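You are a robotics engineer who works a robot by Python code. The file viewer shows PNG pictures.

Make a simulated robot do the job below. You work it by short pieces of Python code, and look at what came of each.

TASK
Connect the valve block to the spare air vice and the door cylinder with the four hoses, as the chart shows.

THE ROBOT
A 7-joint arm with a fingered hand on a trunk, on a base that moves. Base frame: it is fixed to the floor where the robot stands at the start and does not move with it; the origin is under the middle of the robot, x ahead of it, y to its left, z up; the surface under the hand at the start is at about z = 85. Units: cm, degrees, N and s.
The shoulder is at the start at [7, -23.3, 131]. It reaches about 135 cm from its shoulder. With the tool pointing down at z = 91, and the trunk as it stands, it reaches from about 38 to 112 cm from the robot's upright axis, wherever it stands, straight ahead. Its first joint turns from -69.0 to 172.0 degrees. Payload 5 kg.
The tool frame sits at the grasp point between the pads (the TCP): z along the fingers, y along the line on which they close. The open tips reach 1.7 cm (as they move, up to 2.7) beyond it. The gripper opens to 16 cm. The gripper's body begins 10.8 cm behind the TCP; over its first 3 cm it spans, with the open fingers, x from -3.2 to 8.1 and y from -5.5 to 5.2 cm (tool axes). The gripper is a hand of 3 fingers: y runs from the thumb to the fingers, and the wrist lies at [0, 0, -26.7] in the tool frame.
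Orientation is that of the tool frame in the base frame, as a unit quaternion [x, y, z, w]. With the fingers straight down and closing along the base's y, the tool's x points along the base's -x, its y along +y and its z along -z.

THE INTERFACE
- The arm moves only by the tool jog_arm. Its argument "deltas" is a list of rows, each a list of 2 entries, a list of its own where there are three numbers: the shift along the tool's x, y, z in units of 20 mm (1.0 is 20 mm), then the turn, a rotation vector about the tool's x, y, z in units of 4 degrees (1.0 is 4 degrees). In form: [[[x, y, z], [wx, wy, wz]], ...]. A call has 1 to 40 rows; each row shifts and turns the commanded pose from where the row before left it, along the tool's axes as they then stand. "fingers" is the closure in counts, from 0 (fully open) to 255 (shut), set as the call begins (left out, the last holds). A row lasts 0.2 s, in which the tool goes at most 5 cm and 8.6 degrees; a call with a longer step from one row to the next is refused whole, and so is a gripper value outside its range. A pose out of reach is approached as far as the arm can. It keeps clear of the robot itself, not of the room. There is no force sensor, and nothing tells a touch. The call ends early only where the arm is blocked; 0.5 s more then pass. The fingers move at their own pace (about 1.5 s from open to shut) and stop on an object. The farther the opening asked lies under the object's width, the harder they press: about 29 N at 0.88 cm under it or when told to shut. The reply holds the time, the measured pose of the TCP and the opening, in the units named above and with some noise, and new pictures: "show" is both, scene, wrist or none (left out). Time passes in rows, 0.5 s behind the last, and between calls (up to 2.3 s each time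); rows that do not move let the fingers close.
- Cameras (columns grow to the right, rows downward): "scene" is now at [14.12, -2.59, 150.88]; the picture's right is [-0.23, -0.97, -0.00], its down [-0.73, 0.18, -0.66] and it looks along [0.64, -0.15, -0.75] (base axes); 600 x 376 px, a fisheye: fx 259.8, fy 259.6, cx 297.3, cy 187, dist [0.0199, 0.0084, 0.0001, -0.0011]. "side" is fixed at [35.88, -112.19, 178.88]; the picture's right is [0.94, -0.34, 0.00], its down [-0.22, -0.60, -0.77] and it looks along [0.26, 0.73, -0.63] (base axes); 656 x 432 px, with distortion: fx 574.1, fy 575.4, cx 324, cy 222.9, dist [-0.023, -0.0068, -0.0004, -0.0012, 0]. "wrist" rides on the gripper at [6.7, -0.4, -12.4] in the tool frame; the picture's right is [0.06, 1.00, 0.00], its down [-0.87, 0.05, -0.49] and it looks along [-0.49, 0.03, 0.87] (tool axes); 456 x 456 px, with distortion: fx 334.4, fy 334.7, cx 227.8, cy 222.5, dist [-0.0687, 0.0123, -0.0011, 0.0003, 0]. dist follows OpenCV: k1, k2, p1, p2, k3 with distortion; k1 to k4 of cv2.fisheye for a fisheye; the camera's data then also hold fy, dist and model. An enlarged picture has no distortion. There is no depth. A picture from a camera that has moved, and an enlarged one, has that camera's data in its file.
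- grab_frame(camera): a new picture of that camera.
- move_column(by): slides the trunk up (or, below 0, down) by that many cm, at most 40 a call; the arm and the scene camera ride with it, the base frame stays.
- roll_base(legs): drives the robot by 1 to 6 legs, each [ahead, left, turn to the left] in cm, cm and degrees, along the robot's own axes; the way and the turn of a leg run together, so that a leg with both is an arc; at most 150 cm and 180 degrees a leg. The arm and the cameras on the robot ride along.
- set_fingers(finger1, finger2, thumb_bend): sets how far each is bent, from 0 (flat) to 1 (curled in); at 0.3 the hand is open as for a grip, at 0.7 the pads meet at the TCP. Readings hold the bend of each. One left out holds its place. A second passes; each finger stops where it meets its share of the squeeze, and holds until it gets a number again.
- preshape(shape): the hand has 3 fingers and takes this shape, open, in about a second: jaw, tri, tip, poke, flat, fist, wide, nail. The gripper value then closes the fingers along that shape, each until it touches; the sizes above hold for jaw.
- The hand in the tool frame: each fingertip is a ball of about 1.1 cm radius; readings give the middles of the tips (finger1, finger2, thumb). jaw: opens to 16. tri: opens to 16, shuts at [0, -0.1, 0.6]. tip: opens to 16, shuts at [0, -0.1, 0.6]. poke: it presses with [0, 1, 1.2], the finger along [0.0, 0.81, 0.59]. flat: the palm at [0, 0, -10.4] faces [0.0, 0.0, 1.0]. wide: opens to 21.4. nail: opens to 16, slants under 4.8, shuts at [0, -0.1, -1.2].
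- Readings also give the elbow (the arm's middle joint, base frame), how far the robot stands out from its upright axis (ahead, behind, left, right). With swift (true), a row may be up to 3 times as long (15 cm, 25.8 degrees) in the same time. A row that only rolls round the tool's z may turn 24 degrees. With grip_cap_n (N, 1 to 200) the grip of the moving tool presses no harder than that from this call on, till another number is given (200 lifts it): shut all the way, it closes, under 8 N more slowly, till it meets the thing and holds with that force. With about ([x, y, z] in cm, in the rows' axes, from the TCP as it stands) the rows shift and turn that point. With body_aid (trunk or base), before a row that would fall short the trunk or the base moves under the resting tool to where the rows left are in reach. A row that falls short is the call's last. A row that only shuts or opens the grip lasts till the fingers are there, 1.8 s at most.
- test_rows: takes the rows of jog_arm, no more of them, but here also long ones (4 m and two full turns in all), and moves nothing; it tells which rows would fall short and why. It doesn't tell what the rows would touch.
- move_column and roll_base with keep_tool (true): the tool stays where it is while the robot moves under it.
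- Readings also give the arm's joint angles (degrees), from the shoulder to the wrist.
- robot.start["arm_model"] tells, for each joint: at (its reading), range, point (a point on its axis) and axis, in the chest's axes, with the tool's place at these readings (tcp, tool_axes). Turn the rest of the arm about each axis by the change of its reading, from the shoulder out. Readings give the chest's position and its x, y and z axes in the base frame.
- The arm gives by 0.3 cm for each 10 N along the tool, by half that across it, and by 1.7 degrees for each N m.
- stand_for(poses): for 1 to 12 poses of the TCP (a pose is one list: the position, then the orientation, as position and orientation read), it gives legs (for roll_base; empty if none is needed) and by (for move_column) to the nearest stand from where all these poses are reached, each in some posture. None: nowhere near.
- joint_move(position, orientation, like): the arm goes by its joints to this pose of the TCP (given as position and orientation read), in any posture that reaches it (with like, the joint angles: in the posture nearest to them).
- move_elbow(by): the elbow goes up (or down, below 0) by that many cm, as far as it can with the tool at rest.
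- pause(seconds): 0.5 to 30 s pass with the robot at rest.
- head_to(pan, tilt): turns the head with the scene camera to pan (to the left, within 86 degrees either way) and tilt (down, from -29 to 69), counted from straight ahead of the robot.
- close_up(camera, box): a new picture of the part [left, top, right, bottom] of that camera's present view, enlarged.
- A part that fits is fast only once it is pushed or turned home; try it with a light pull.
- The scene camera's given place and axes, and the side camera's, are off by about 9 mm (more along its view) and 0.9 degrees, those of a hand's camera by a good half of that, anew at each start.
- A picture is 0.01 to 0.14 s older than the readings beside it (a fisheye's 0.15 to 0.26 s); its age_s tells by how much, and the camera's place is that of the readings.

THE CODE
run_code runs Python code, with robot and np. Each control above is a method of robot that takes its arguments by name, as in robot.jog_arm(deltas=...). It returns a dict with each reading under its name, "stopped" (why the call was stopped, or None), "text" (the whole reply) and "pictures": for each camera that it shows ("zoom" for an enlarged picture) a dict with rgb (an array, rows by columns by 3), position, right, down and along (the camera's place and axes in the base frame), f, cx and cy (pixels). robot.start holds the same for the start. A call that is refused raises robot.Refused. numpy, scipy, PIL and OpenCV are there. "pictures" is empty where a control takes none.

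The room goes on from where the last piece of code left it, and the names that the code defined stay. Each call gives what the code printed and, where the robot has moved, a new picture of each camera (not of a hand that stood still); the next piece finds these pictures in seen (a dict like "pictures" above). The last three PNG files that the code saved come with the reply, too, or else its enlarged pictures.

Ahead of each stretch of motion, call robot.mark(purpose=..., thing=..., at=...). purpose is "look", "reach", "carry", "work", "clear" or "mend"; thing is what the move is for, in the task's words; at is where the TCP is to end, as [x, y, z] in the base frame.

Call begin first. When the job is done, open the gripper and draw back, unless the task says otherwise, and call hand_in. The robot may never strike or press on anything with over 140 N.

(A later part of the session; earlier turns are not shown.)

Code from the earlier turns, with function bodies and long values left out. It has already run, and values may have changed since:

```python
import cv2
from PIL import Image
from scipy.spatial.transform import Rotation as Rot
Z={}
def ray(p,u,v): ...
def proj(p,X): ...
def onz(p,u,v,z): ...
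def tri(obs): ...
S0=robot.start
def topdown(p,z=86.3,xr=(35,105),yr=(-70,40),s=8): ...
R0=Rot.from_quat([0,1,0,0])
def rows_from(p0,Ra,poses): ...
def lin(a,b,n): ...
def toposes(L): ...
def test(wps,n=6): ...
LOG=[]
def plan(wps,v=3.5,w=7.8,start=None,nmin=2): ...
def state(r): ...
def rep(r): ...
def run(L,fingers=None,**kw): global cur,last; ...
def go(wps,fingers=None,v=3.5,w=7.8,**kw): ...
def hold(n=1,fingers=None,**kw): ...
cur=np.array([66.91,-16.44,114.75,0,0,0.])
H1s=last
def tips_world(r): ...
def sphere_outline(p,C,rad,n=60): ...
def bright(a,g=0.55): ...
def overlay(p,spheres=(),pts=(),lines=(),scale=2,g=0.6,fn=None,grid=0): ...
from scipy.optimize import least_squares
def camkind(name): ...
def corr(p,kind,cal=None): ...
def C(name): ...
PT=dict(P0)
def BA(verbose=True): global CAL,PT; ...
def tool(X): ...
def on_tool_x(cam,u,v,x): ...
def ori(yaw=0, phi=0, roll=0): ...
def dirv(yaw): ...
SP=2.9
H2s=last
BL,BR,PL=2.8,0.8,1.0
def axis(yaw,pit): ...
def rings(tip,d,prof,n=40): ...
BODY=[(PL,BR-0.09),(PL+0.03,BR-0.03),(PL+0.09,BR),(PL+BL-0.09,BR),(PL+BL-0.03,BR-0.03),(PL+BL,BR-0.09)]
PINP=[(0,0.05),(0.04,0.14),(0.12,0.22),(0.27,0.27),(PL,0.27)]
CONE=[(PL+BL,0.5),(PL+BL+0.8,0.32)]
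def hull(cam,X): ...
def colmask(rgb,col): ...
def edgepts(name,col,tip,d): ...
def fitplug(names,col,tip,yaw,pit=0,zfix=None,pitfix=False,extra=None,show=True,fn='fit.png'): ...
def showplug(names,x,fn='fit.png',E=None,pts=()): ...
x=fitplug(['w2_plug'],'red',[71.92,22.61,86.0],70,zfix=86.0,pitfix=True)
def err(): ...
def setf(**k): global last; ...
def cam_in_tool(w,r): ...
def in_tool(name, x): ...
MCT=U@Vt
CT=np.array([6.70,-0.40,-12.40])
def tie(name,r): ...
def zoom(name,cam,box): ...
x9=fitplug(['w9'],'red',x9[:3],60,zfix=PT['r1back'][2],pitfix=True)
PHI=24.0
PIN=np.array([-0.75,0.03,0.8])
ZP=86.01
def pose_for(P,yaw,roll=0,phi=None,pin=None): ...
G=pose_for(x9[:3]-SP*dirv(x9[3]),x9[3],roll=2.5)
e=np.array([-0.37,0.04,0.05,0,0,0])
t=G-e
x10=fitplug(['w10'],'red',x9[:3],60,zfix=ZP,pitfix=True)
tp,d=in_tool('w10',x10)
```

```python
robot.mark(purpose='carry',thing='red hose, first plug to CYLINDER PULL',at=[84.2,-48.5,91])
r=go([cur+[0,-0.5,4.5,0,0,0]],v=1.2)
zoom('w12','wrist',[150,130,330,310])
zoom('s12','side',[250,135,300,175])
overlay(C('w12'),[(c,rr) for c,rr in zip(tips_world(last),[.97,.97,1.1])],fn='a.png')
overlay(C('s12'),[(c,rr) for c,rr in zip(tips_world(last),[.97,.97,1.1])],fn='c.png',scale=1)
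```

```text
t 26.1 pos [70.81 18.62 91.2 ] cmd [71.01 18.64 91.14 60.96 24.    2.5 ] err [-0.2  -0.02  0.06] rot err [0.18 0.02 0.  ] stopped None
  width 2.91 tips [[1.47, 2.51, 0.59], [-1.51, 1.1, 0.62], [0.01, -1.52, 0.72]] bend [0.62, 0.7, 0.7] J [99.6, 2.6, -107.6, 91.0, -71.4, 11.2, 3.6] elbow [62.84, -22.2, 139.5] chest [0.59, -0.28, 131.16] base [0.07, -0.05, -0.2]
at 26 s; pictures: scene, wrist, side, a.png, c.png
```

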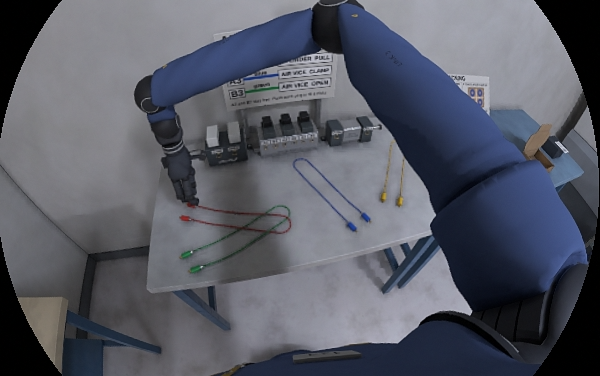

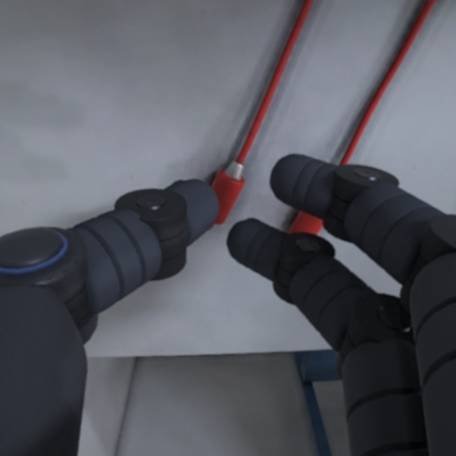

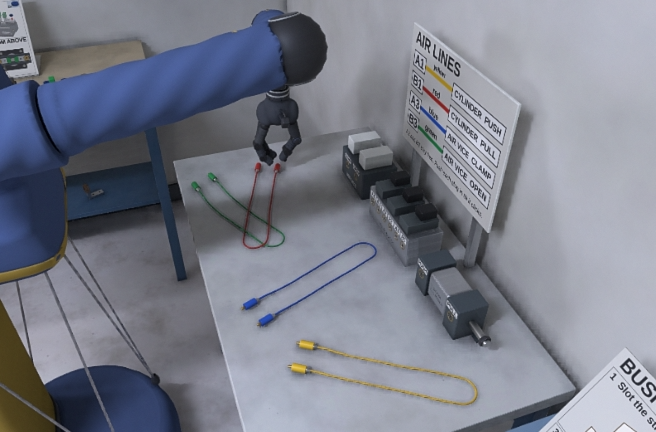

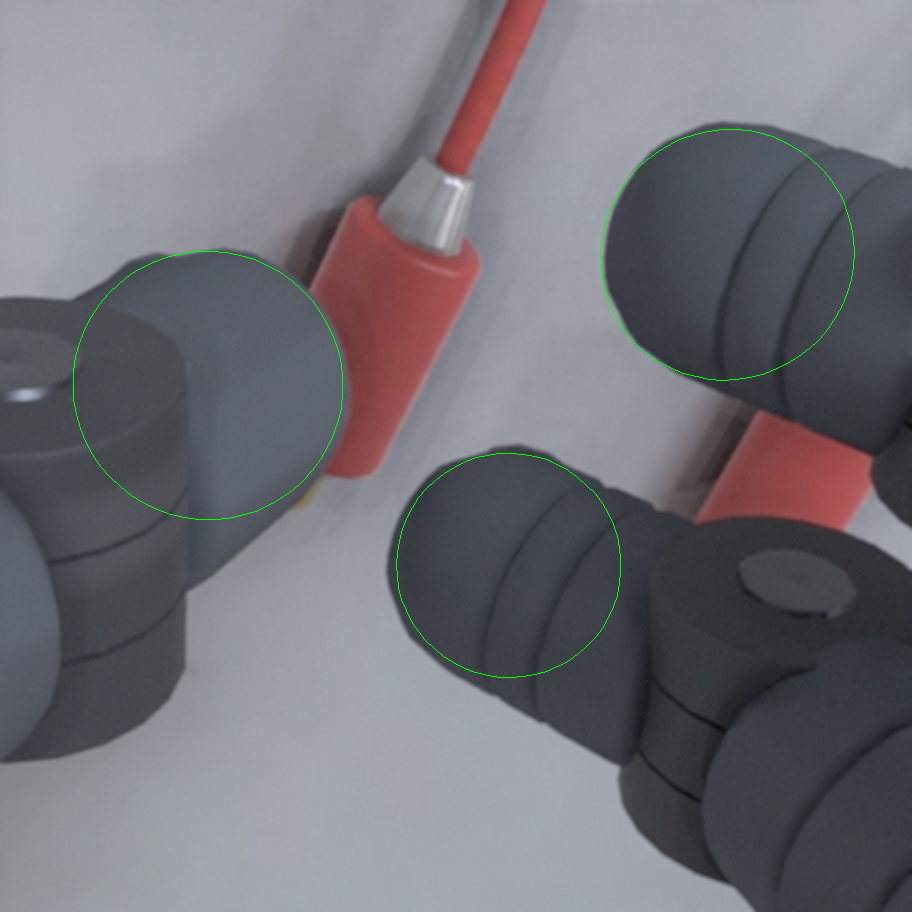

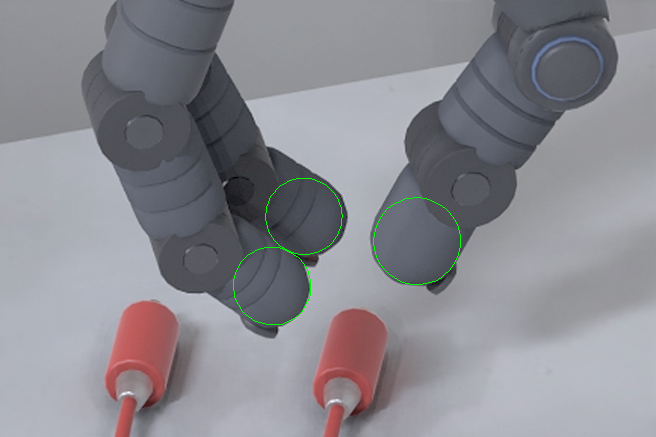

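```python
robot.mark(purpose='mend',thing='red hose, first plug',at=[70.6,19.2,86])
r=robot.preshape(shape='nail');last=r;rep(r)
r=hold(1,fingers=205)
print(r['text'])
zoom('w13','wrist',[130,110,350,330])
zoom('s13','side',[250,132,304,176])
overlay(C('w13'),[(c,rr) for c,rr in zip(tips_world(last),[.97,.97,1.1])],fn='a.png')
overlay(C('s13'),[(c,rr) for c,rr in zip(tips_world(last),[.97,.97,1.1])],fn='c.png',scale=2)
```

```text
t 27.0 pos [70.83 18.63 91.19] cmd [71.01 18.64 91.14 60.96 24.    2.5 ] err [-0.18 -0.01  0.05] rot err [0.02 0.03 0.01] stopped None
  width 16.0 tips [[1.47, 8.85, 0.7], [-1.43, 8.81, 0.84], [0.0, -8.99, 0.54]] bend [0.31, 0.31, 0.32] J [99.6, 2.5, -107.7, 90.9, -71.4, 11.3, 3.6] elbow [62.84, -22.2, 139.5] chest [0.59, -0.28, 131.16] base [0.07, -0.05, -0.2]
t 29.7 pos [70.84 18.63 91.18] cmd [71.01 18.64 91.14 60.96 24.    2.5 ] err [-0.17 -0.01  0.04] rot err [0.02 0.03 0.01] stopped None
  width 3.11 tips [[1.55, 2.46, -1.17], [-1.52, 2.54, -1.19], [-0.01, -2.84, -1.22]] bend [0.68, 0.68, 0.52] J [99.6, 2.5, -107.7, 90.9, -71.4, 11.2, 3.6] elbow [62.84, -22.2, 139.5] chest [0.59, -0.28, 131.16] base [0.07, -0.05, -0.2]
clock: 29.7
position: [70.84, 18.63, 91.18]
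orientation: [-0.675, 0.737, 0.021, -0.007]
width: 3.11
shape: nail
bend: [0.68, 0.68, 0.52]
fingertips: [[1.55, 2.46, -1.17], [-1.52, 2.54, -1.19], [-0.01, -2.84, -1.22]]
joint angles: [99.6, 2.5, -107.7, 90.9, -71.4, 11.2, 3.6]
elbow: [62.84, -22.2, 139.5]
joints allow a turn about the tool's z of: [170.0, -200.0]
trunk travel left (down, up): [-70.0, 24.0]
robot x, y, heading: [0.07, -0.05, -0.2]
stands out: [80.0, 28.0, 28.0, 31.6]
chest position: [0.59, -0.28, 131.16]
chest axes: [[1.0, 0.0, -0.0051], [0.0, 1.0, 0.0012], [0.0051, -0.0012, 1.0]]
head pan, tilt: [-13.5, 48.2]
at 30 s; pictures: scene, wrist, side, a.png, c.png
```

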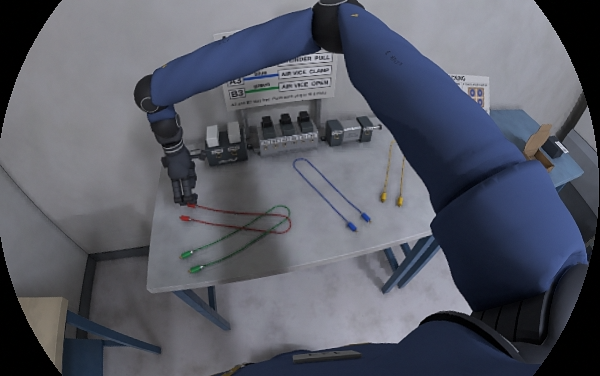

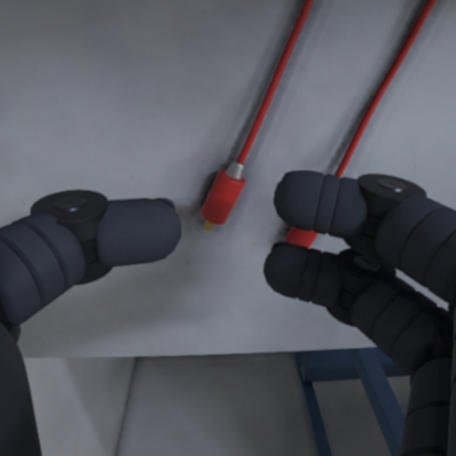

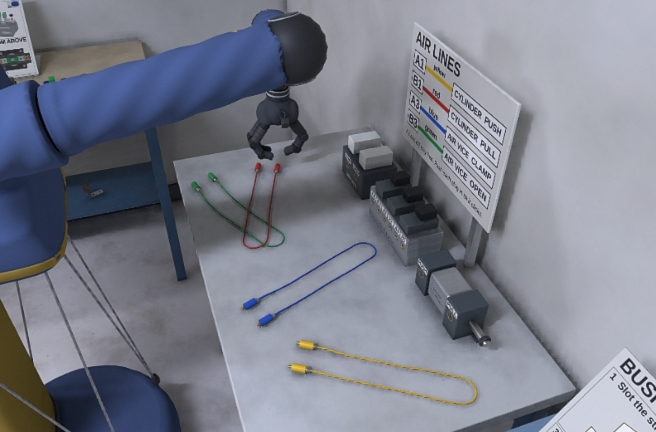

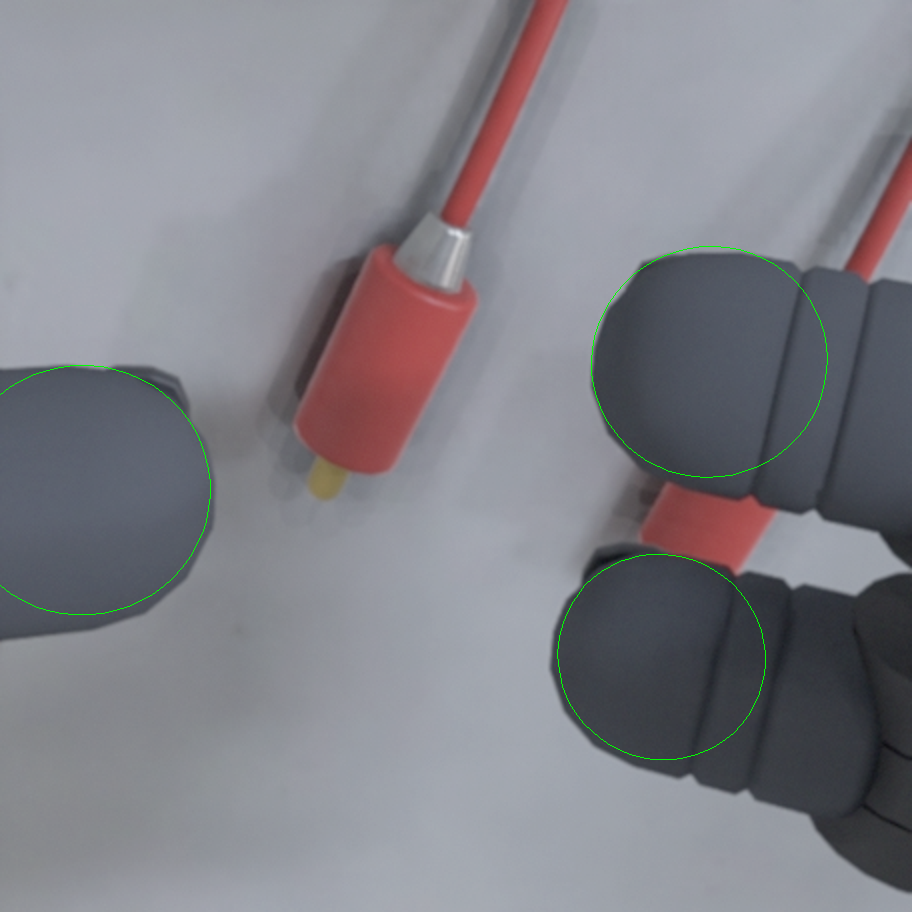

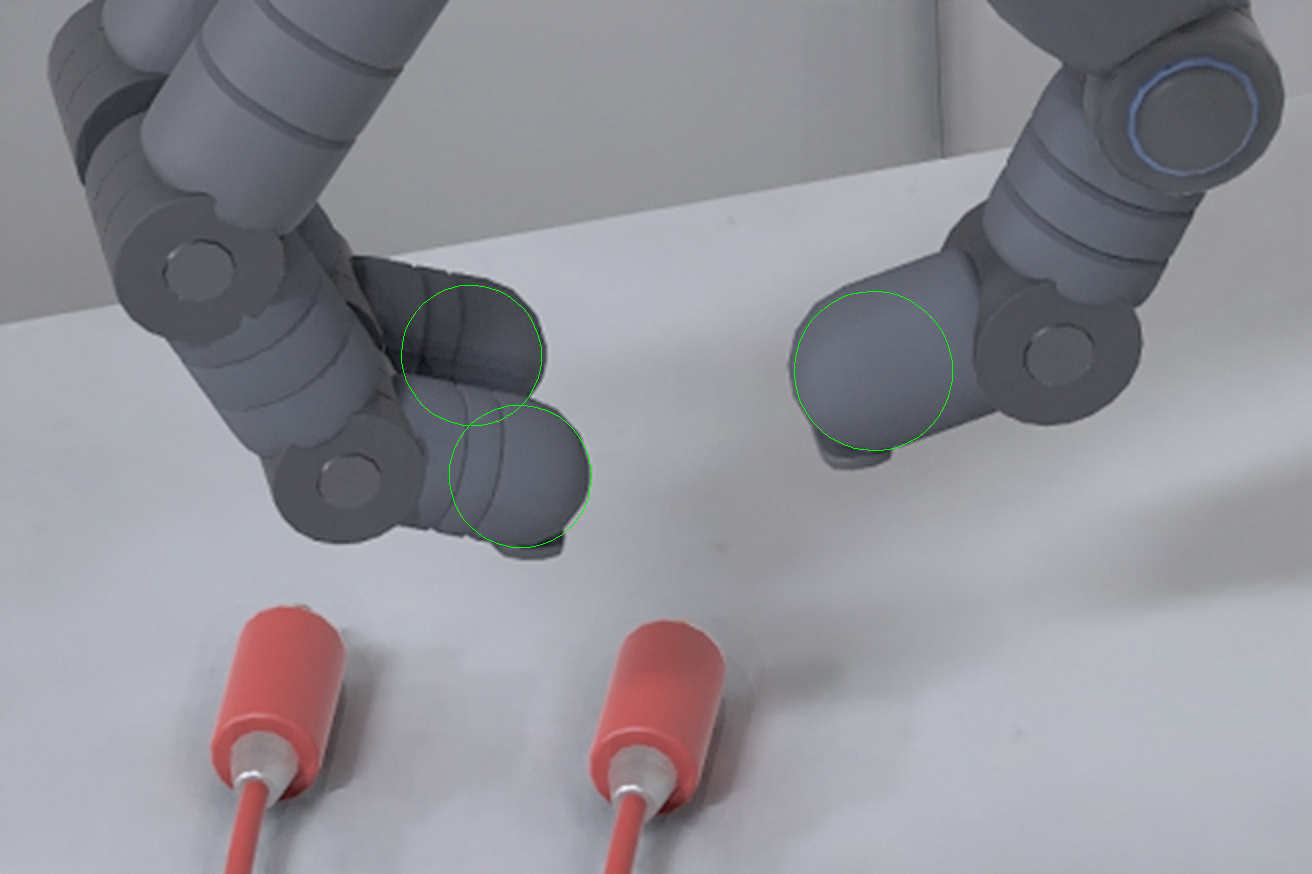

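```python
p,R=state(last)
def on_tool_x(cam,u,v,xx,r=None):
    p,R=state(r or last)
    o,d=ray(cam,u,v);o=R.inv().apply(o-p);d=R.inv().apply(d);return o+d*(xx-o[0])/d[0]
s=C('s13')
for nm,uv,xx in [('f1 DIP',(350,481),2.65),('f1 PIP',(199,270),2.7),('T DIP',(1058,354),1.3),('T PIP',(1192,117),1.45),('f1 nail corner',(562,552),2.05),('T nail corner',(826,466),0.6)]:
    print(nm,on_tool_x(s,uv[0]/2,uv[1]/2,xx))
x13=fitplug(['w13'],'red',[71.7,22.5,86],67,zfix=ZP,pitfix=True);print(x13)
xr2=fitplug(['s13'],'red',[66.7,24.6,86],67,zfix=ZP,pitfix=True,show=False);print(xr2)
print(fitplug(['s13'],'red',x13[:3],67,zfix=ZP,pitfix=True,show=False))
zoom('w13b','wrist',[135,185,195,245]);zoom('s13b','side',[278,140,300,162])
Image.fromarray(bright(Z['w13b']['rgb'],0.45)).save('a.png');Image.fromarray(bright(Z['s13b']['rgb'],0.5)).save('b.png')
```

```text
f1 DIP [ 2.65  5.   -2.13]
f1 PIP [ 2.7   6.95 -5.76]
T DIP [ 1.3  -5.16 -2.03]
T PIP [ 1.45 -6.94 -5.73]
f1 nail corner [ 2.05  1.98 -0.19]
T nail corner [ 0.6  -2.04 -0.14]
[71.91 22.48 86.01 66.02 -0.  ]
[66.68 24.58 86.01 67.84 -0.  ]
[71.76 22.33 86.01 65.7  -0.  ]
at 30 s; pictures: fit.png, a.png, b.png
```

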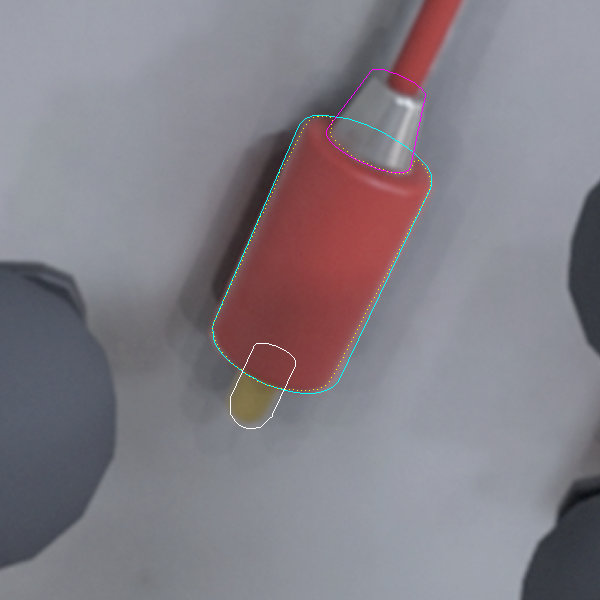

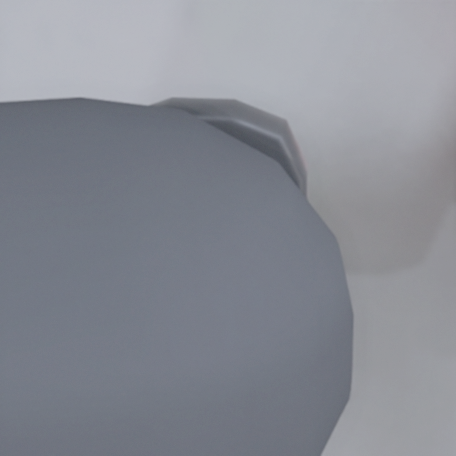

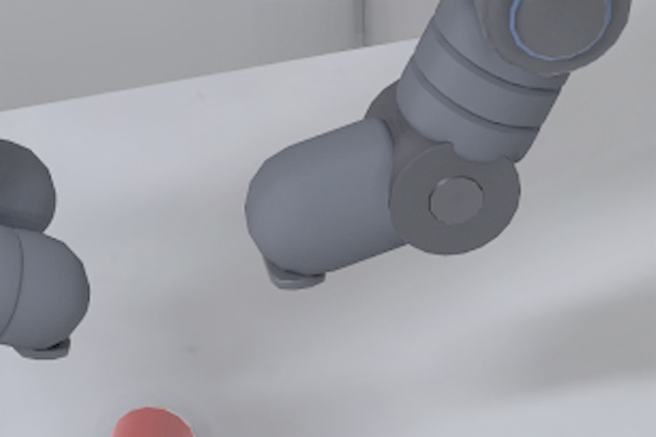

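```python
PHI=22.0;PIN=np.array([-0.75,-0.08,-0.85]);SP=3.0
G=pose_for(x13[:3]-SP*dirv(x13[3]),x13[3],roll=0);print(G)
e=np.array([-0.2,0.03,0.05,0,0,0])
t=G-e
r=go([t+[0,0,2.5,0,0,0],t+[0,0,-0.05,0,0,0]],v=1.3,fingers=220)
zoom('w14','wrist',[140,140,320,320])
x14=fitplug(['w14'],'red',x13[:3],66,zfix=ZP,pitfix=True);print(x14)
tp,d=in_tool('w14',x14);print('pinch',tp-SP*d,'phi',np.degrees(np.arctan2(-d[1],-d[0])))
zoom('s14','side',[250,145,300,185])
overlay(C('s14'),[(c,rr) for c,rr in zip(tips_world(last),[.97,.97,1.1])],fn='c.png',scale=2)
```

```text
[70.59 18.99 85.16 66.02 22.    0.  ]
t 31.6 pos [70.52 19.   85.22] cmd [70.79 18.96 85.06 66.02 22.    0.  ] err [-0.27  0.04  0.16] rot err [0.33 0.16 0.04] stopped None
  width 2.03 tips [[1.5, 2.06, -1.19], [-1.51, 2.16, -1.21], [-0.02, -2.31, -1.3]] bend [0.7, 0.7, 0.55] J [96.8, 0.7, -111.3, 90.1, -68.5, 6.7, 1.4] elbow [62.98, -20.54, 136.42] chest [0.67, -0.26, 130.99] base [0.07, -0.05, -0.2]
[72.   22.52 86.01 64.11 -0.  ]
pinch [-0.83 -0.14 -0.79] phi 23.94372567924859
at 32 s; pictures: scene, wrist, side, fit.png, c.png
```

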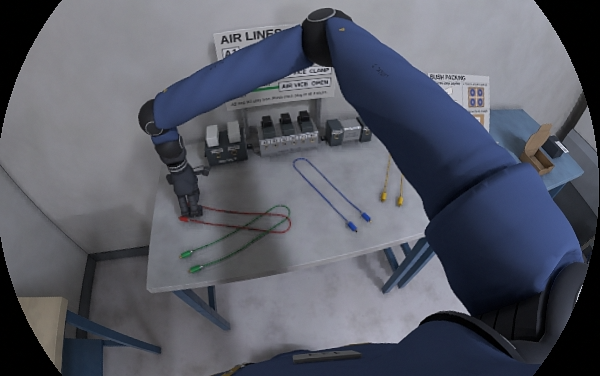

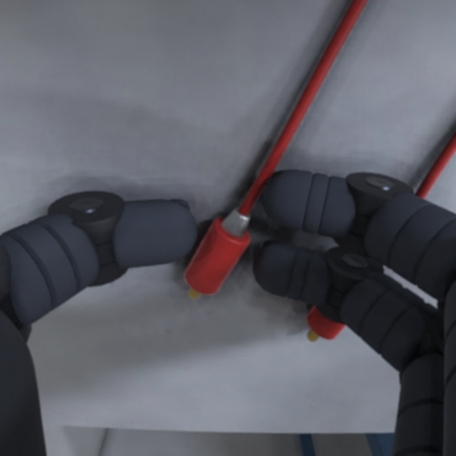

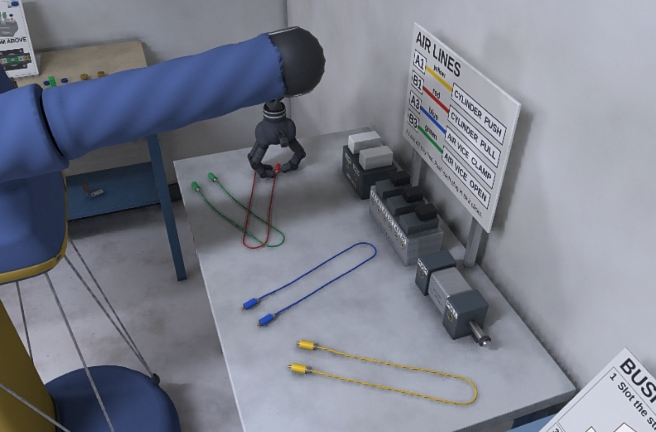

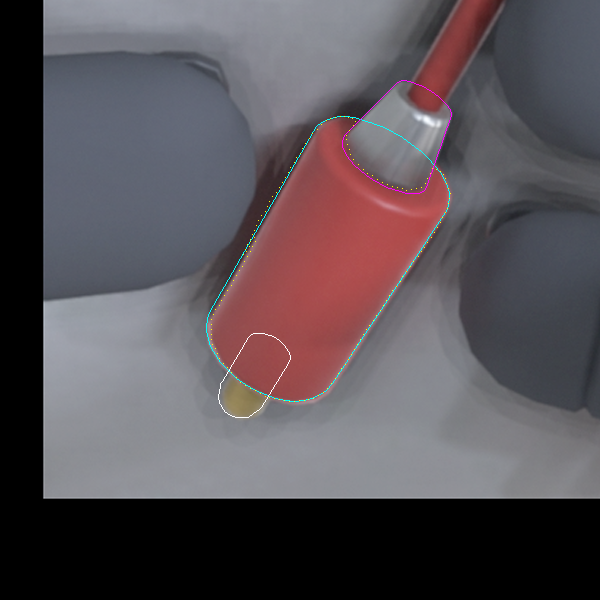

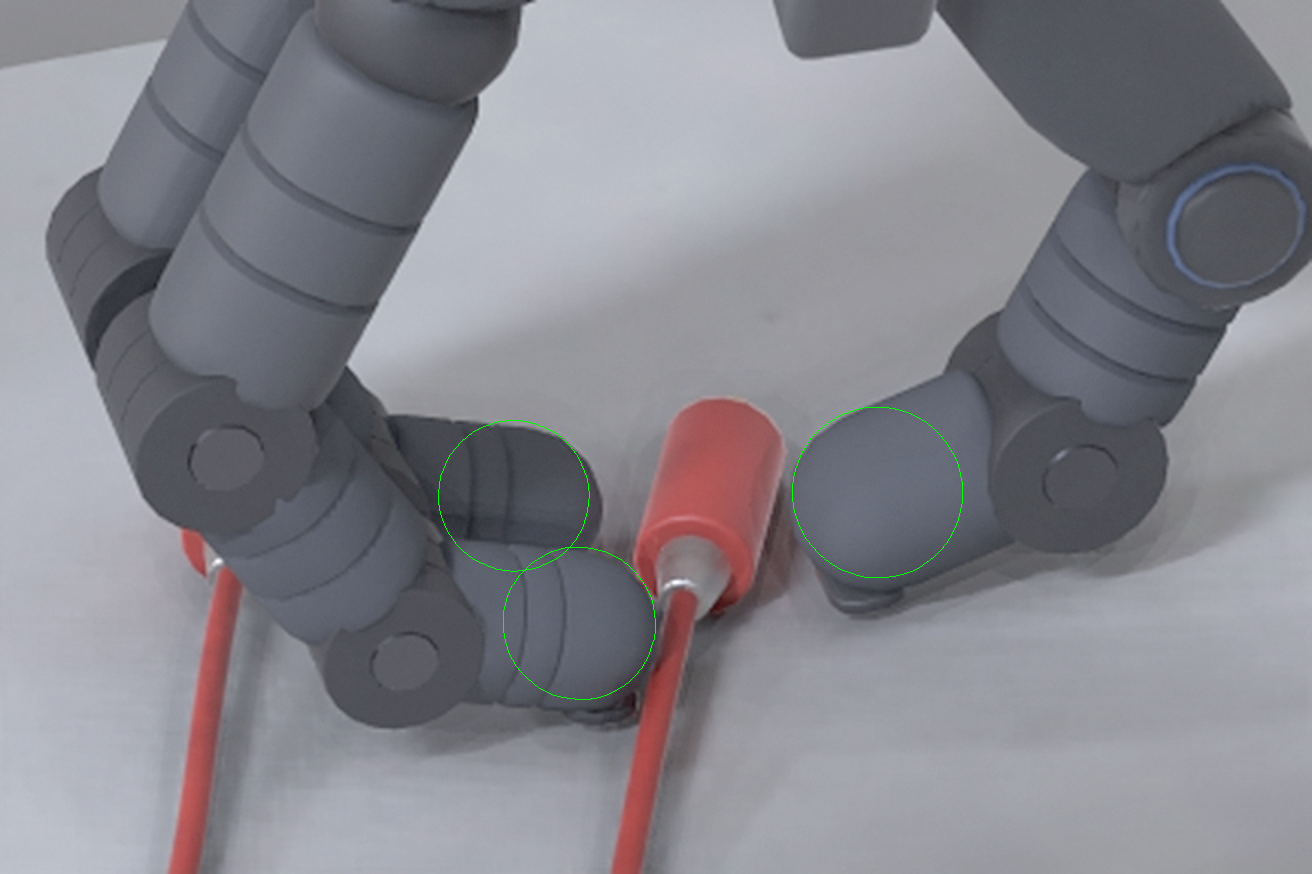

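```python
r=hold(1,fingers=255,grip_cap_n=10)
zoom('w15','wrist',[140,140,320,320]);zoom('s15','side',[250,145,300,185]);R15=last
robot.mark(purpose='carry',thing='red hose, first plug to CYLINDER PULL',at=[84.2,-48.5,89.3])
r=run([cur+[0,0,0.8*i,0,0,0] for i in range(1,5)])
zoom('w16','wrist',[140,140,320,320]);zoom('s16','side',[250,138,300,178])
Image.fromarray(np.concatenate([bright(Z['w15']['rgb']),bright(Z['w16']['rgb'])],1)).save('a.png')
Image.fromarray(np.concatenate([bright(Z['s15']['rgb']),bright(Z['s16']['rgb'])],1)).save('c.png')
```

```text
t 33.0 pos [70.56 19.04 85.23] cmd [70.79 18.96 85.06 66.02 22.    0.  ] err [-0.23  0.08  0.17] rot err [ 0.24  0.08 -0.13] stopped None
  width 0.69 tips [[1.49, 0.92, -1.11], [-1.47, 1.35, -1.22], [0.0, -1.97, -1.29]] bend [0.75, 0.73, 0.57] J [96.9, 0.6, -111.4, 90.1, -68.5, 6.6, 1.5] elbow [62.99, -20.53, 136.6] chest [0.69, -0.24, 130.99] base [0.07, -0.05, -0.2]
t 35.0 pos [70.57 18.9  88.17] cmd [70.79 18.96 88.26 66.02 22.    0.  ] err [-0.22 -0.06 -0.09] rot err [ 0.24  0.08 -0.13] stopped None
  width 0.16 tips [[1.51, 0.44, -1.14], [-1.55, 1.44, -1.18], [0.01, -1.63, -1.32]] bend [0.76, 0.73, 0.59] J [98.7, 1.2, -109.8, 91.1, -70.0, 8.1, 1.9] elbow [62.92, -20.86, 138.22] chest [0.67, -0.26, 130.99] base [0.07, -0.05, -0.2]
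at 36 s; pictures: scene, wrist, side, a.png, c.png
```

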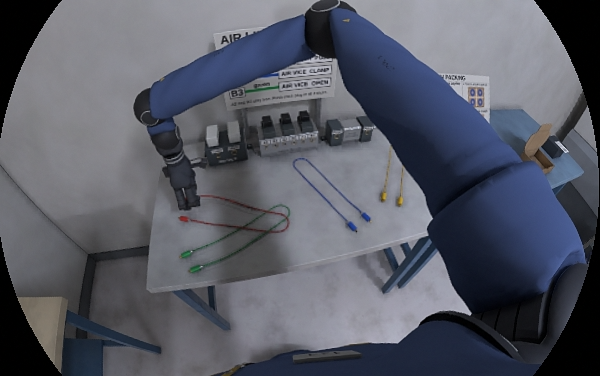

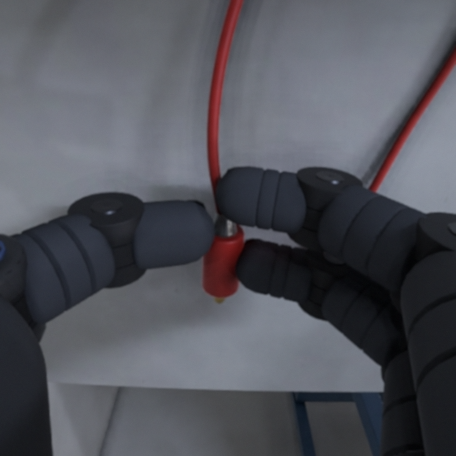

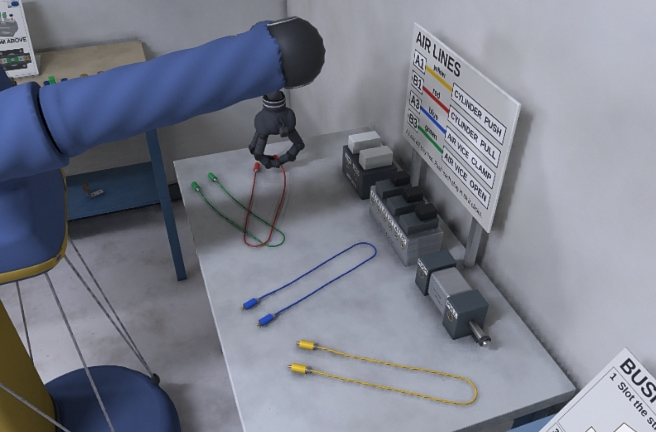

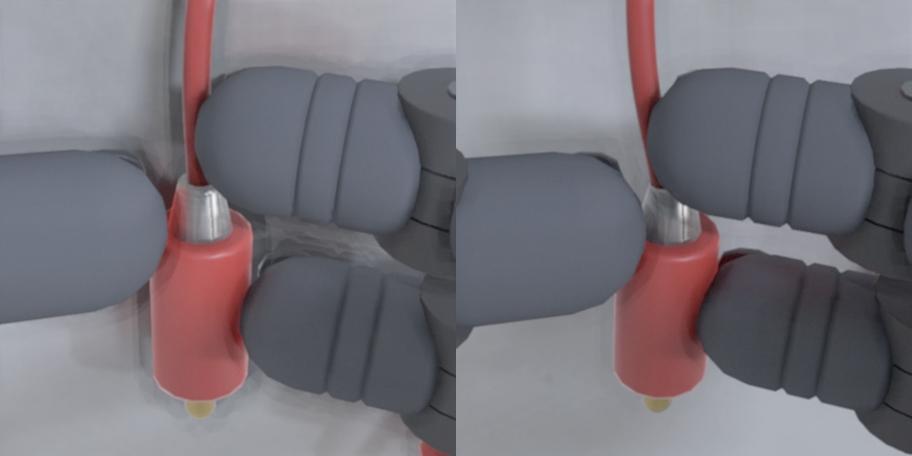

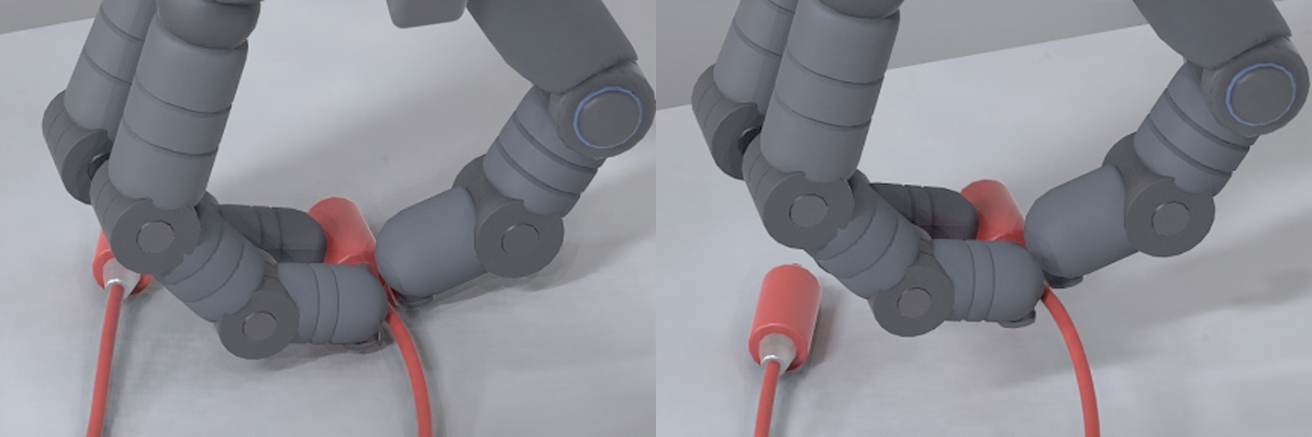

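```python
zoom('w17','wrist',[165,185,290,310]);zoom('s17','side',[262,148,294,174]);zoom('c17','scene',[165,170,215,220])
Image.fromarray(bright(Z['w17']['rgb'])).resize((912,912),Image.BICUBIC).save('a.png')
Image.fromarray(bright(Z['s17']['rgb'])).resize((1312,874),Image.BICUBIC).save('c.png')
Image.fromarray(bright(Z['c17']['rgb'])).save('b.png')
```

```text
at 41 s; pictures: a.png, c.png, b.png
```

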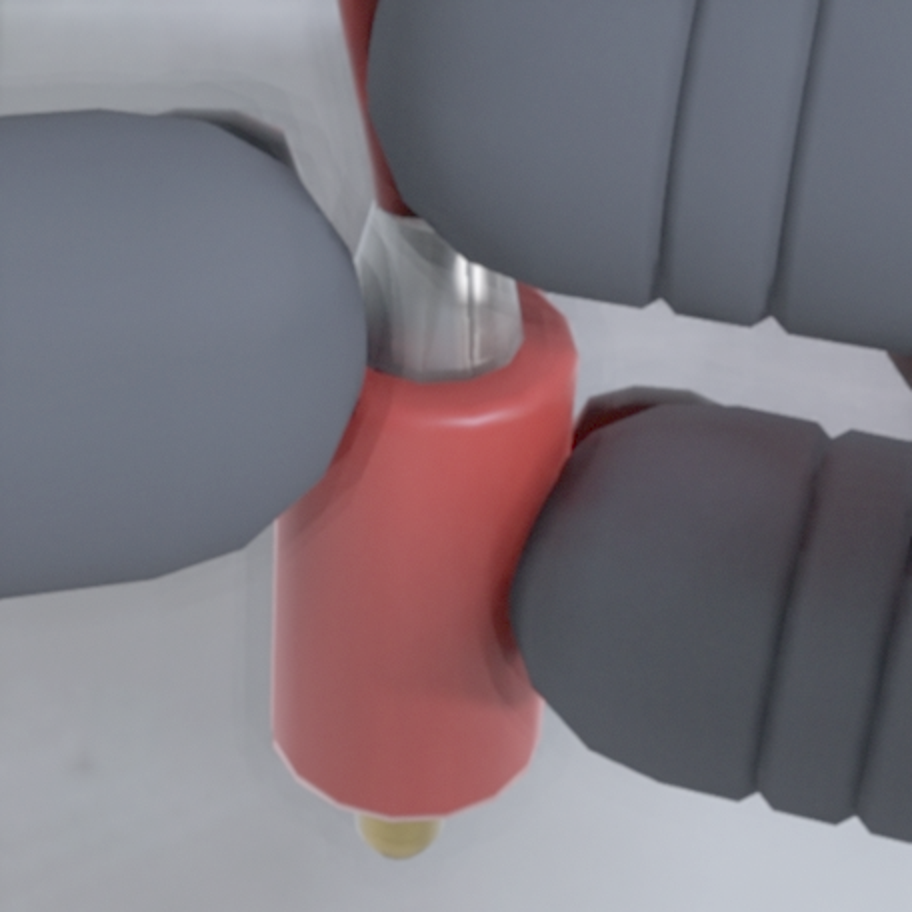

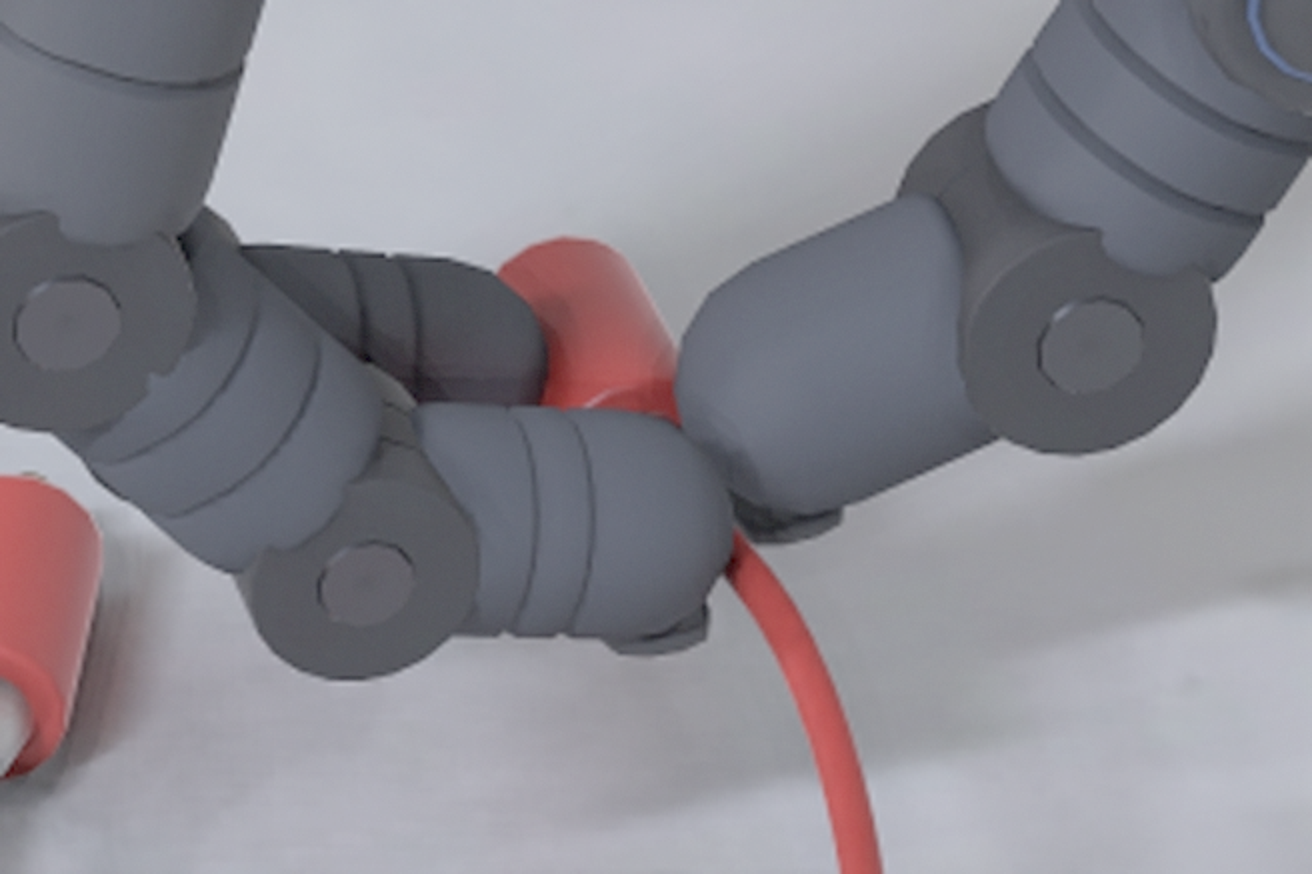

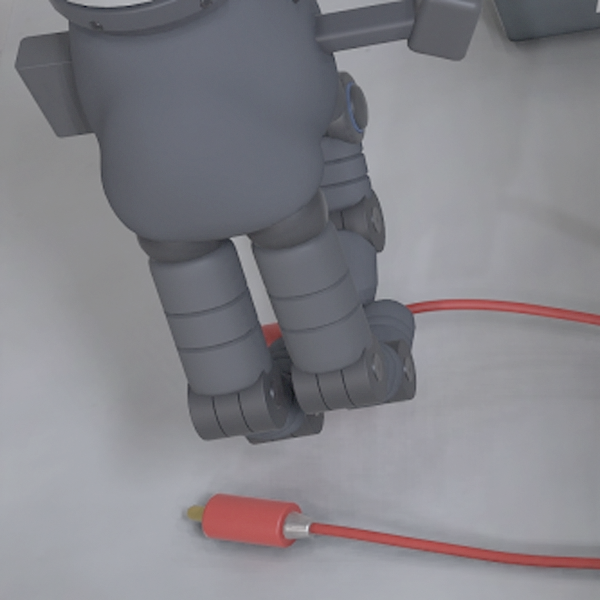

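```python
def finger_caps(r):
    p,R=state(r);out=[]
    for i,t in enumerate(np.array(r['fingertips'])):
        sg=-1 if i==2 else 1
        dip=t+np.array([0,sg*2.45,-0.9]);pip=np.array([t[0],dip[1]+sg*2.0,-5.75])
        rad=1.12 if i==2 else 1.0
        out+= [(p+R.apply(t),p+R.apply(dip),rad),(p+R.apply(dip),p+R.apply(pip),1.2)]
    return out
def occl(cam,e,caps,X,margin=0.17):
    # True where the ray through pixel e passes a finger link that is nearer than the plug's far side
    o=np.array(cam['position']);D=np.array([ray(cam,u,v)[1] for u,v in e]);bad=np.zeros(len(e),bool);dX=np.linalg.norm(X-o)
    for a,b,rad in caps:
        for t in np.linspace(0,1,8):
            c=a+(b-a)*t-o;al=D@c;ds=np.sqrt(np.maximum(c@c-al**2,0))
            bad|=(ds<rad+margin)&(al<dX+1.2)
    return bad
def contour(f,thr,keep):
    up=3
    fu=cv2.resize(f,None,fx=up,fy=up,interpolation=cv2.INTER_LINEAR);ku=cv2.resize(keep,None,fx=up,fy=up,interpolation=cv2.INTER_NEAREST)
    cs,_=cv2.findContours(((fu>thr)&(ku>0)).astype(np.uint8),cv2.RETR_EXTERNAL,cv2.CHAIN_APPROX_NONE)
    cs=[c for c in cs if len(c)>30]
    if not cs: return np.zeros((0,2))
    return (np.concatenate(cs)[:,0]+0.5)/up-0.5
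def polymask(cam,X,grow):
    q,_=hull(cam,X);m=np.zeros(cam['rgb'].shape[:2],np.uint8);cv2.fillConvexPoly(m,np.round(q).astype(np.int32),1)
    k=max(1,int(grow))*2+1
    return cv2.dilate(m,cv2.getStructuringElement(cv2.MORPH_ELLIPSE,(k,k)))
def chroma(rgb,col):
    a=cv2.GaussianBlur(rgb.astype(np.float32),(0,0),0.7);R_,G_,B_=a[...,0],a[...,1],a[...,2]
    return {'red':R_-(G_+B_)/2,'green':G_-(R_*0.7+B_*0.3),'blue':B_-(R_+G_)/2,'yellow':(R_+G_)/2-B_,'brass':np.minimum(G_-B_,(G_-B_)+ (G_-0.66*R_)*2)}[col]
def refine_edges(cam,f,X,ppc,n=110,half=0.22,mincon=10):
    # search along the normals of the model's outline for the half-way point of the colour step
    q,_=hull(cam,X);q=np.r_[q,q[:1]];s=np.r_[0,np.cumsum(np.linalg.norm(np.diff(q,axis=0),axis=1))]
    t=np.linspace(0,s[-1],n,endpoint=False);P=np.stack([np.interp(t,s,q[:,0]),np.interp(t,s,q[:,1])],1)
    Tn=np.roll(P,-1,0)-np.roll(P,1,0);N=np.stack([Tn[:,1],-Tn[:,0]],1);N/=np.linalg.norm(N,axis=1)[:,None]
    if ((P-P.mean(0))*N).sum()<0: N=-N
    u=np.linspace(-half*ppc,half*ppc,41);S=P[:,None]+u[None,:,None]*N[:,None]
    v=cv2.remap(f,S[...,0].astype(np.float32),S[...,1].astype(np.float32),cv2.INTER_LINEAR,borderValue=float('nan'))
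    out=[]
    for i in range(n):
        w=v[i]
        if np.isnan(w).any(): continue
        g=-np.gradient(w);j=np.argmax(g)
        if j<3 or j>37 or w[max(0,j-7)]-w[min(40,j+7)]<mincon: continue
        lo,hi=max(0,j-5),min(41,j+6);ww=np.maximum(g[lo:hi]-0.3*g[j],0);out.append(P[i]+N[i]*(ww@u[lo:hi])/ww.sum())
    return np.array(out).reshape(-1,2)
def fit2(names,col,x0,r=None,zfix=None,pitfix=False,fn='fit.png',usepin=True,pts=(),halves=(0.45,0.25,0.18,0.15),wts=None,prior=None):
    x=np.array(x0,float);caps=finger_caps(r) if r is not None else []
    for half in halves:
        d=axis(x[3],x[4]);E=[]
        for n in names:
            cam=C(n);ppc=cam['f']/np.linalg.norm(x[:3]-d*2-cam['position'])
            eb=refine_edges(cam,chroma(cam['rgb'],col),rings(x[:3],d,BODY),ppc,half=half)
            if len(eb):
                bad=occl(cam,eb,caps,x[:3]-d*2.4)
                for prof in [CONE+[(PL+BL+2,0.25)]]+([PINP] if col=='yellow' else []):
                    _,eq=hull(cam,rings(x[:3],d,prof));bad|=(eb@eq[:,:2].T+eq[:,2]).max(1)<0.1*ppc
                eb=eb[~bad]
            ep=np.zeros((0,2))
            if usepin:
                ep=refine_edges(cam,chroma(cam['rgb'],'brass'),rings(x[:3],d,PINP),ppc,n=40,half=min(half,0.25),mincon=6)
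                if len(ep):
                    _,eq=hull(cam,rings(x[:3],d,BODY));ep=ep[((ep@eq[:,:2].T+eq[:,2]).max(1)>0.08*ppc)&~occl(cam,ep,caps,x[:3])]
            E.append((cam,eb,ep,ppc))
        def res(x):
            d=axis(x[3],x[4]);rr=[]
            for i,(cam,eb,ep,ppc) in enumerate(E):
                for e,prof in [(eb,BODY),(ep,PINP)]:
                    if len(e):
                        _,eq=hull(cam,rings(x[:3],d,prof));sd=(e@eq[:,:2].T+eq[:,2]).max(1)/ppc;s=half/6
                        rr.append(np.sign(sd)*s*np.sqrt(np.log1p((sd/s)**2))/0.06*(wts[i] if wts else 1))
            if zfix is not None: rr.append([(x[2]-2.4*d[2]-zfix)/0.01])
            if pitfix: rr.append([(x[4]-x0[4])/0.1])
            rr.append((x-np.array(x0))/(np.array([1,1,1,30,30]) if prior is None else prior))
            return np.concatenate(rr)
        s=least_squares(res,x,x_scale=[.1,.1,.1,2,2]);x=s.x
    sd=np.sqrt(np.diag(np.linalg.inv(s.jac.T@s.jac)))
    print('fit',x,'sd',sd,'n',[(len(e[1]),len(e[2])) for e in E],'rms',round(float(np.sqrt(np.mean(s.fun**2))*0.06),3))
    if fn: showplug(names,x,fn,[(e[0],np.r_[e[1],e[2]]) for e in E],pts=pts)
    return x
def from_tool(tp,d,r=None):
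    p,R=state(r or last);D=R.apply(d);return np.r_[p+R.apply(tp),np.degrees(np.arctan2(D[1],D[0])),np.degrees(np.arcsin(D[2]))]
def to_tool(x,r=None):
    p,R=state(r or last);return R.inv().apply(x[:3]-p),R.inv().apply(axis(x[3],x[4]))
def say(tp,d,r=None):
    T=np.array((r or last)['fingertips']);s=(tp-T)@d-PL;lat=np.linalg.norm(np.cross(tp-T,d),axis=1)
    print('tip',tp,'phi %.1f pitch(up) %.1f'%(np.degrees(np.arctan2(-d[1],-d[0])),-np.degrees(np.arcsin(d[2]))),'s f1,f2,T',s,'dist',lat)
x0=from_tool([-3.9,0.05,-0.6],[-1,0.07,0])
xa=fit2(['w17'],'red',x0,last,fn='a.png');say(*to_tool(xa))
xb=fit2(['w17','s17'],'red',xa,last);say(*to_tool(xb))
```

```text
fit [70.82 23.   88.56 88.45 -3.86] sd [0.03 0.15 0.16 0.75 1.63] n [(46, 10)] rms 0.007
tip [-4.11 -0.1  -0.37] phi -0.6 pitch(up) -4.1 s f1,f2,T [4.65 1.59 3.19] dist [0.7  1.68 1.63]
fit [70.82 22.92 88.64 88.6  -3.93] sd [0.02 0.04 0.05 0.61 1.53] n [(46, 10), (29, 0)] rms 0.007
tip [-4.03 -0.1  -0.45] phi -0.7 pitch(up) -4.2 s f1,f2,T [4.57 1.51 3.11] dist [0.67 1.66 1.59]
at 41 s; pictures: a.png, fit.png
```

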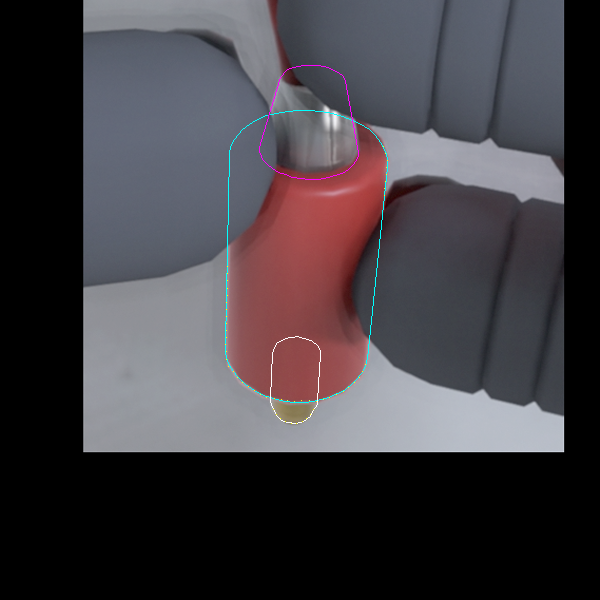

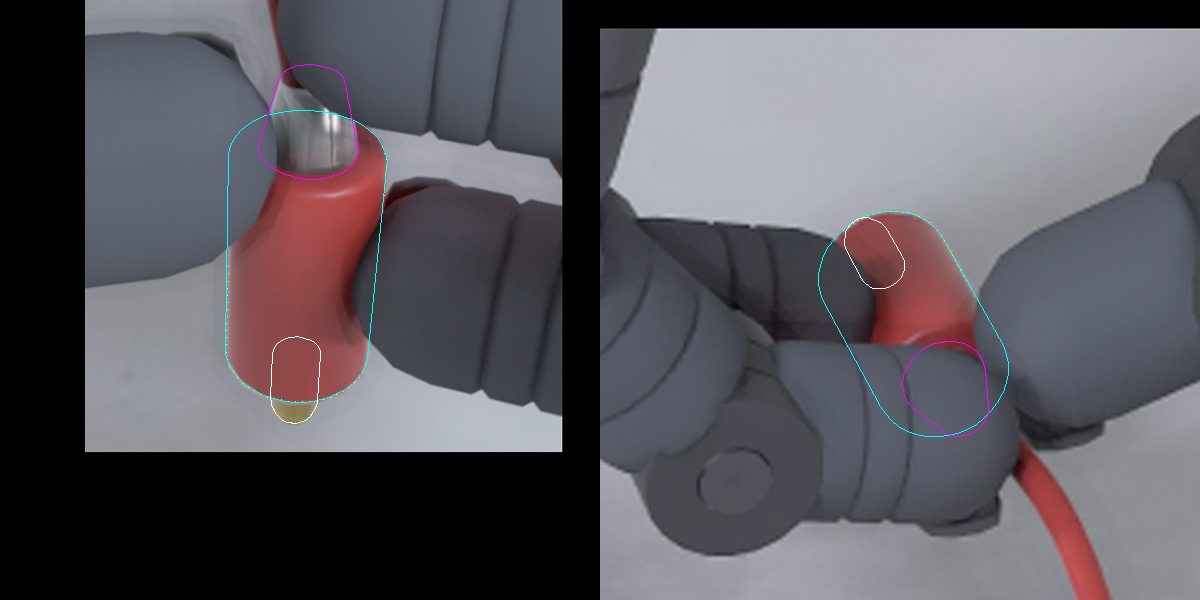

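```python
def ori(yaw=0,phi=0,roll=0,pitch=0):
    return Rot.from_euler('z',yaw,degrees=True)*Rot.from_euler('x',roll,degrees=True)*Rot.from_euler('y',-pitch,degrees=True)*Rot.from_euler('z',phi,degrees=True)*R0
def toposes(L): return [(s[:3],ori(*s[3:])) for s in L]
def V(dx=0,dy=0,dz=0,yaw=0,phi=0,roll=0,pitch=0): return np.array([dx,dy,dz,yaw,phi,roll,pitch],float)
def err():
    p,R=state(last);return V(*(p-cur[:3]))
def angs(d): return np.degrees(np.arctan2(-d[1],-d[0])),np.degrees(np.arcsin(d[2]))
NY=-1.05; NV=dirv(NY)
def ins_pose(port,gap,tp,d,roll=0,off=(0,0,0)):
    ph,pi=angs(d);R=ori(NY,ph,roll,pi)
    return np.r_[PT[port]-gap*NV+np.array(off)-R.apply(tp),NY,ph,roll,pi]
tp,d=to_tool(xb)
ph,pi=angs(d)
cur=np.r_[cur[:3],cur[3]+cur[4]-ph,ph,0,0]
T=ins_pose('PULL',1.3,tp,d);print(T)
e=V(-0.2,0.05,0)
robot.mark(purpose='carry',thing='red hose, first plug to CYLINDER PULL',at=[float(a) for a in ins_pose('PULL',-1.0,tp,d)[:3]])
L=plan([[71,14,95,75,ph,0,1],[73,-10,98,35,ph,0,3],[75,-38,95,5,ph,0,pi],T+V(-2.5,0.3,0.6)-e,T-e],v=3.0,w=6);print(len(L))
r=run(L)
zoom('w18','wrist',[140,185,300,375])
q=proj(corr(seen['side'],'side'),PT['PULL'])[0];zoom('s18','side',[q[0]-40,q[1]-30,q[0]+20,q[1]+20])
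q=proj(corr(seen['scene'],'scene'),PT['PULL'])[0];zoom('c18','scene',[q[0]-25,q[1]-20,q[0]+25,q[1]+30])
```

```text
[ 81.62 -48.23  89.39  -1.05  -0.7    0.     4.18]
28
t 47.3 pos [ 81.62 -48.18  89.37] cmd [ 81.82 -48.28  89.39  -1.05  -0.7    0.     4.18] err [-0.2   0.1  -0.02] rot err [-0.1   0.16  0.03] stopped None
  width 0.13 tips [[1.51, 0.44, -1.14], [-1.55, 1.44, -1.18], [-0.02, -1.49, -1.32]] bend [0.76, 0.73, 0.59] J [105.1, 53.3, -120.2, 91.3, -68.6, 5.7, 39.2] elbow [42.71, -66.29, 138.55] chest [0.5, -0.77, 130.97] base [0.07, -0.05, -0.2]
at 49 s; pictures: scene, wrist, side, 120_zoom.png, 121_zoom.png, 122_zoom.png
```

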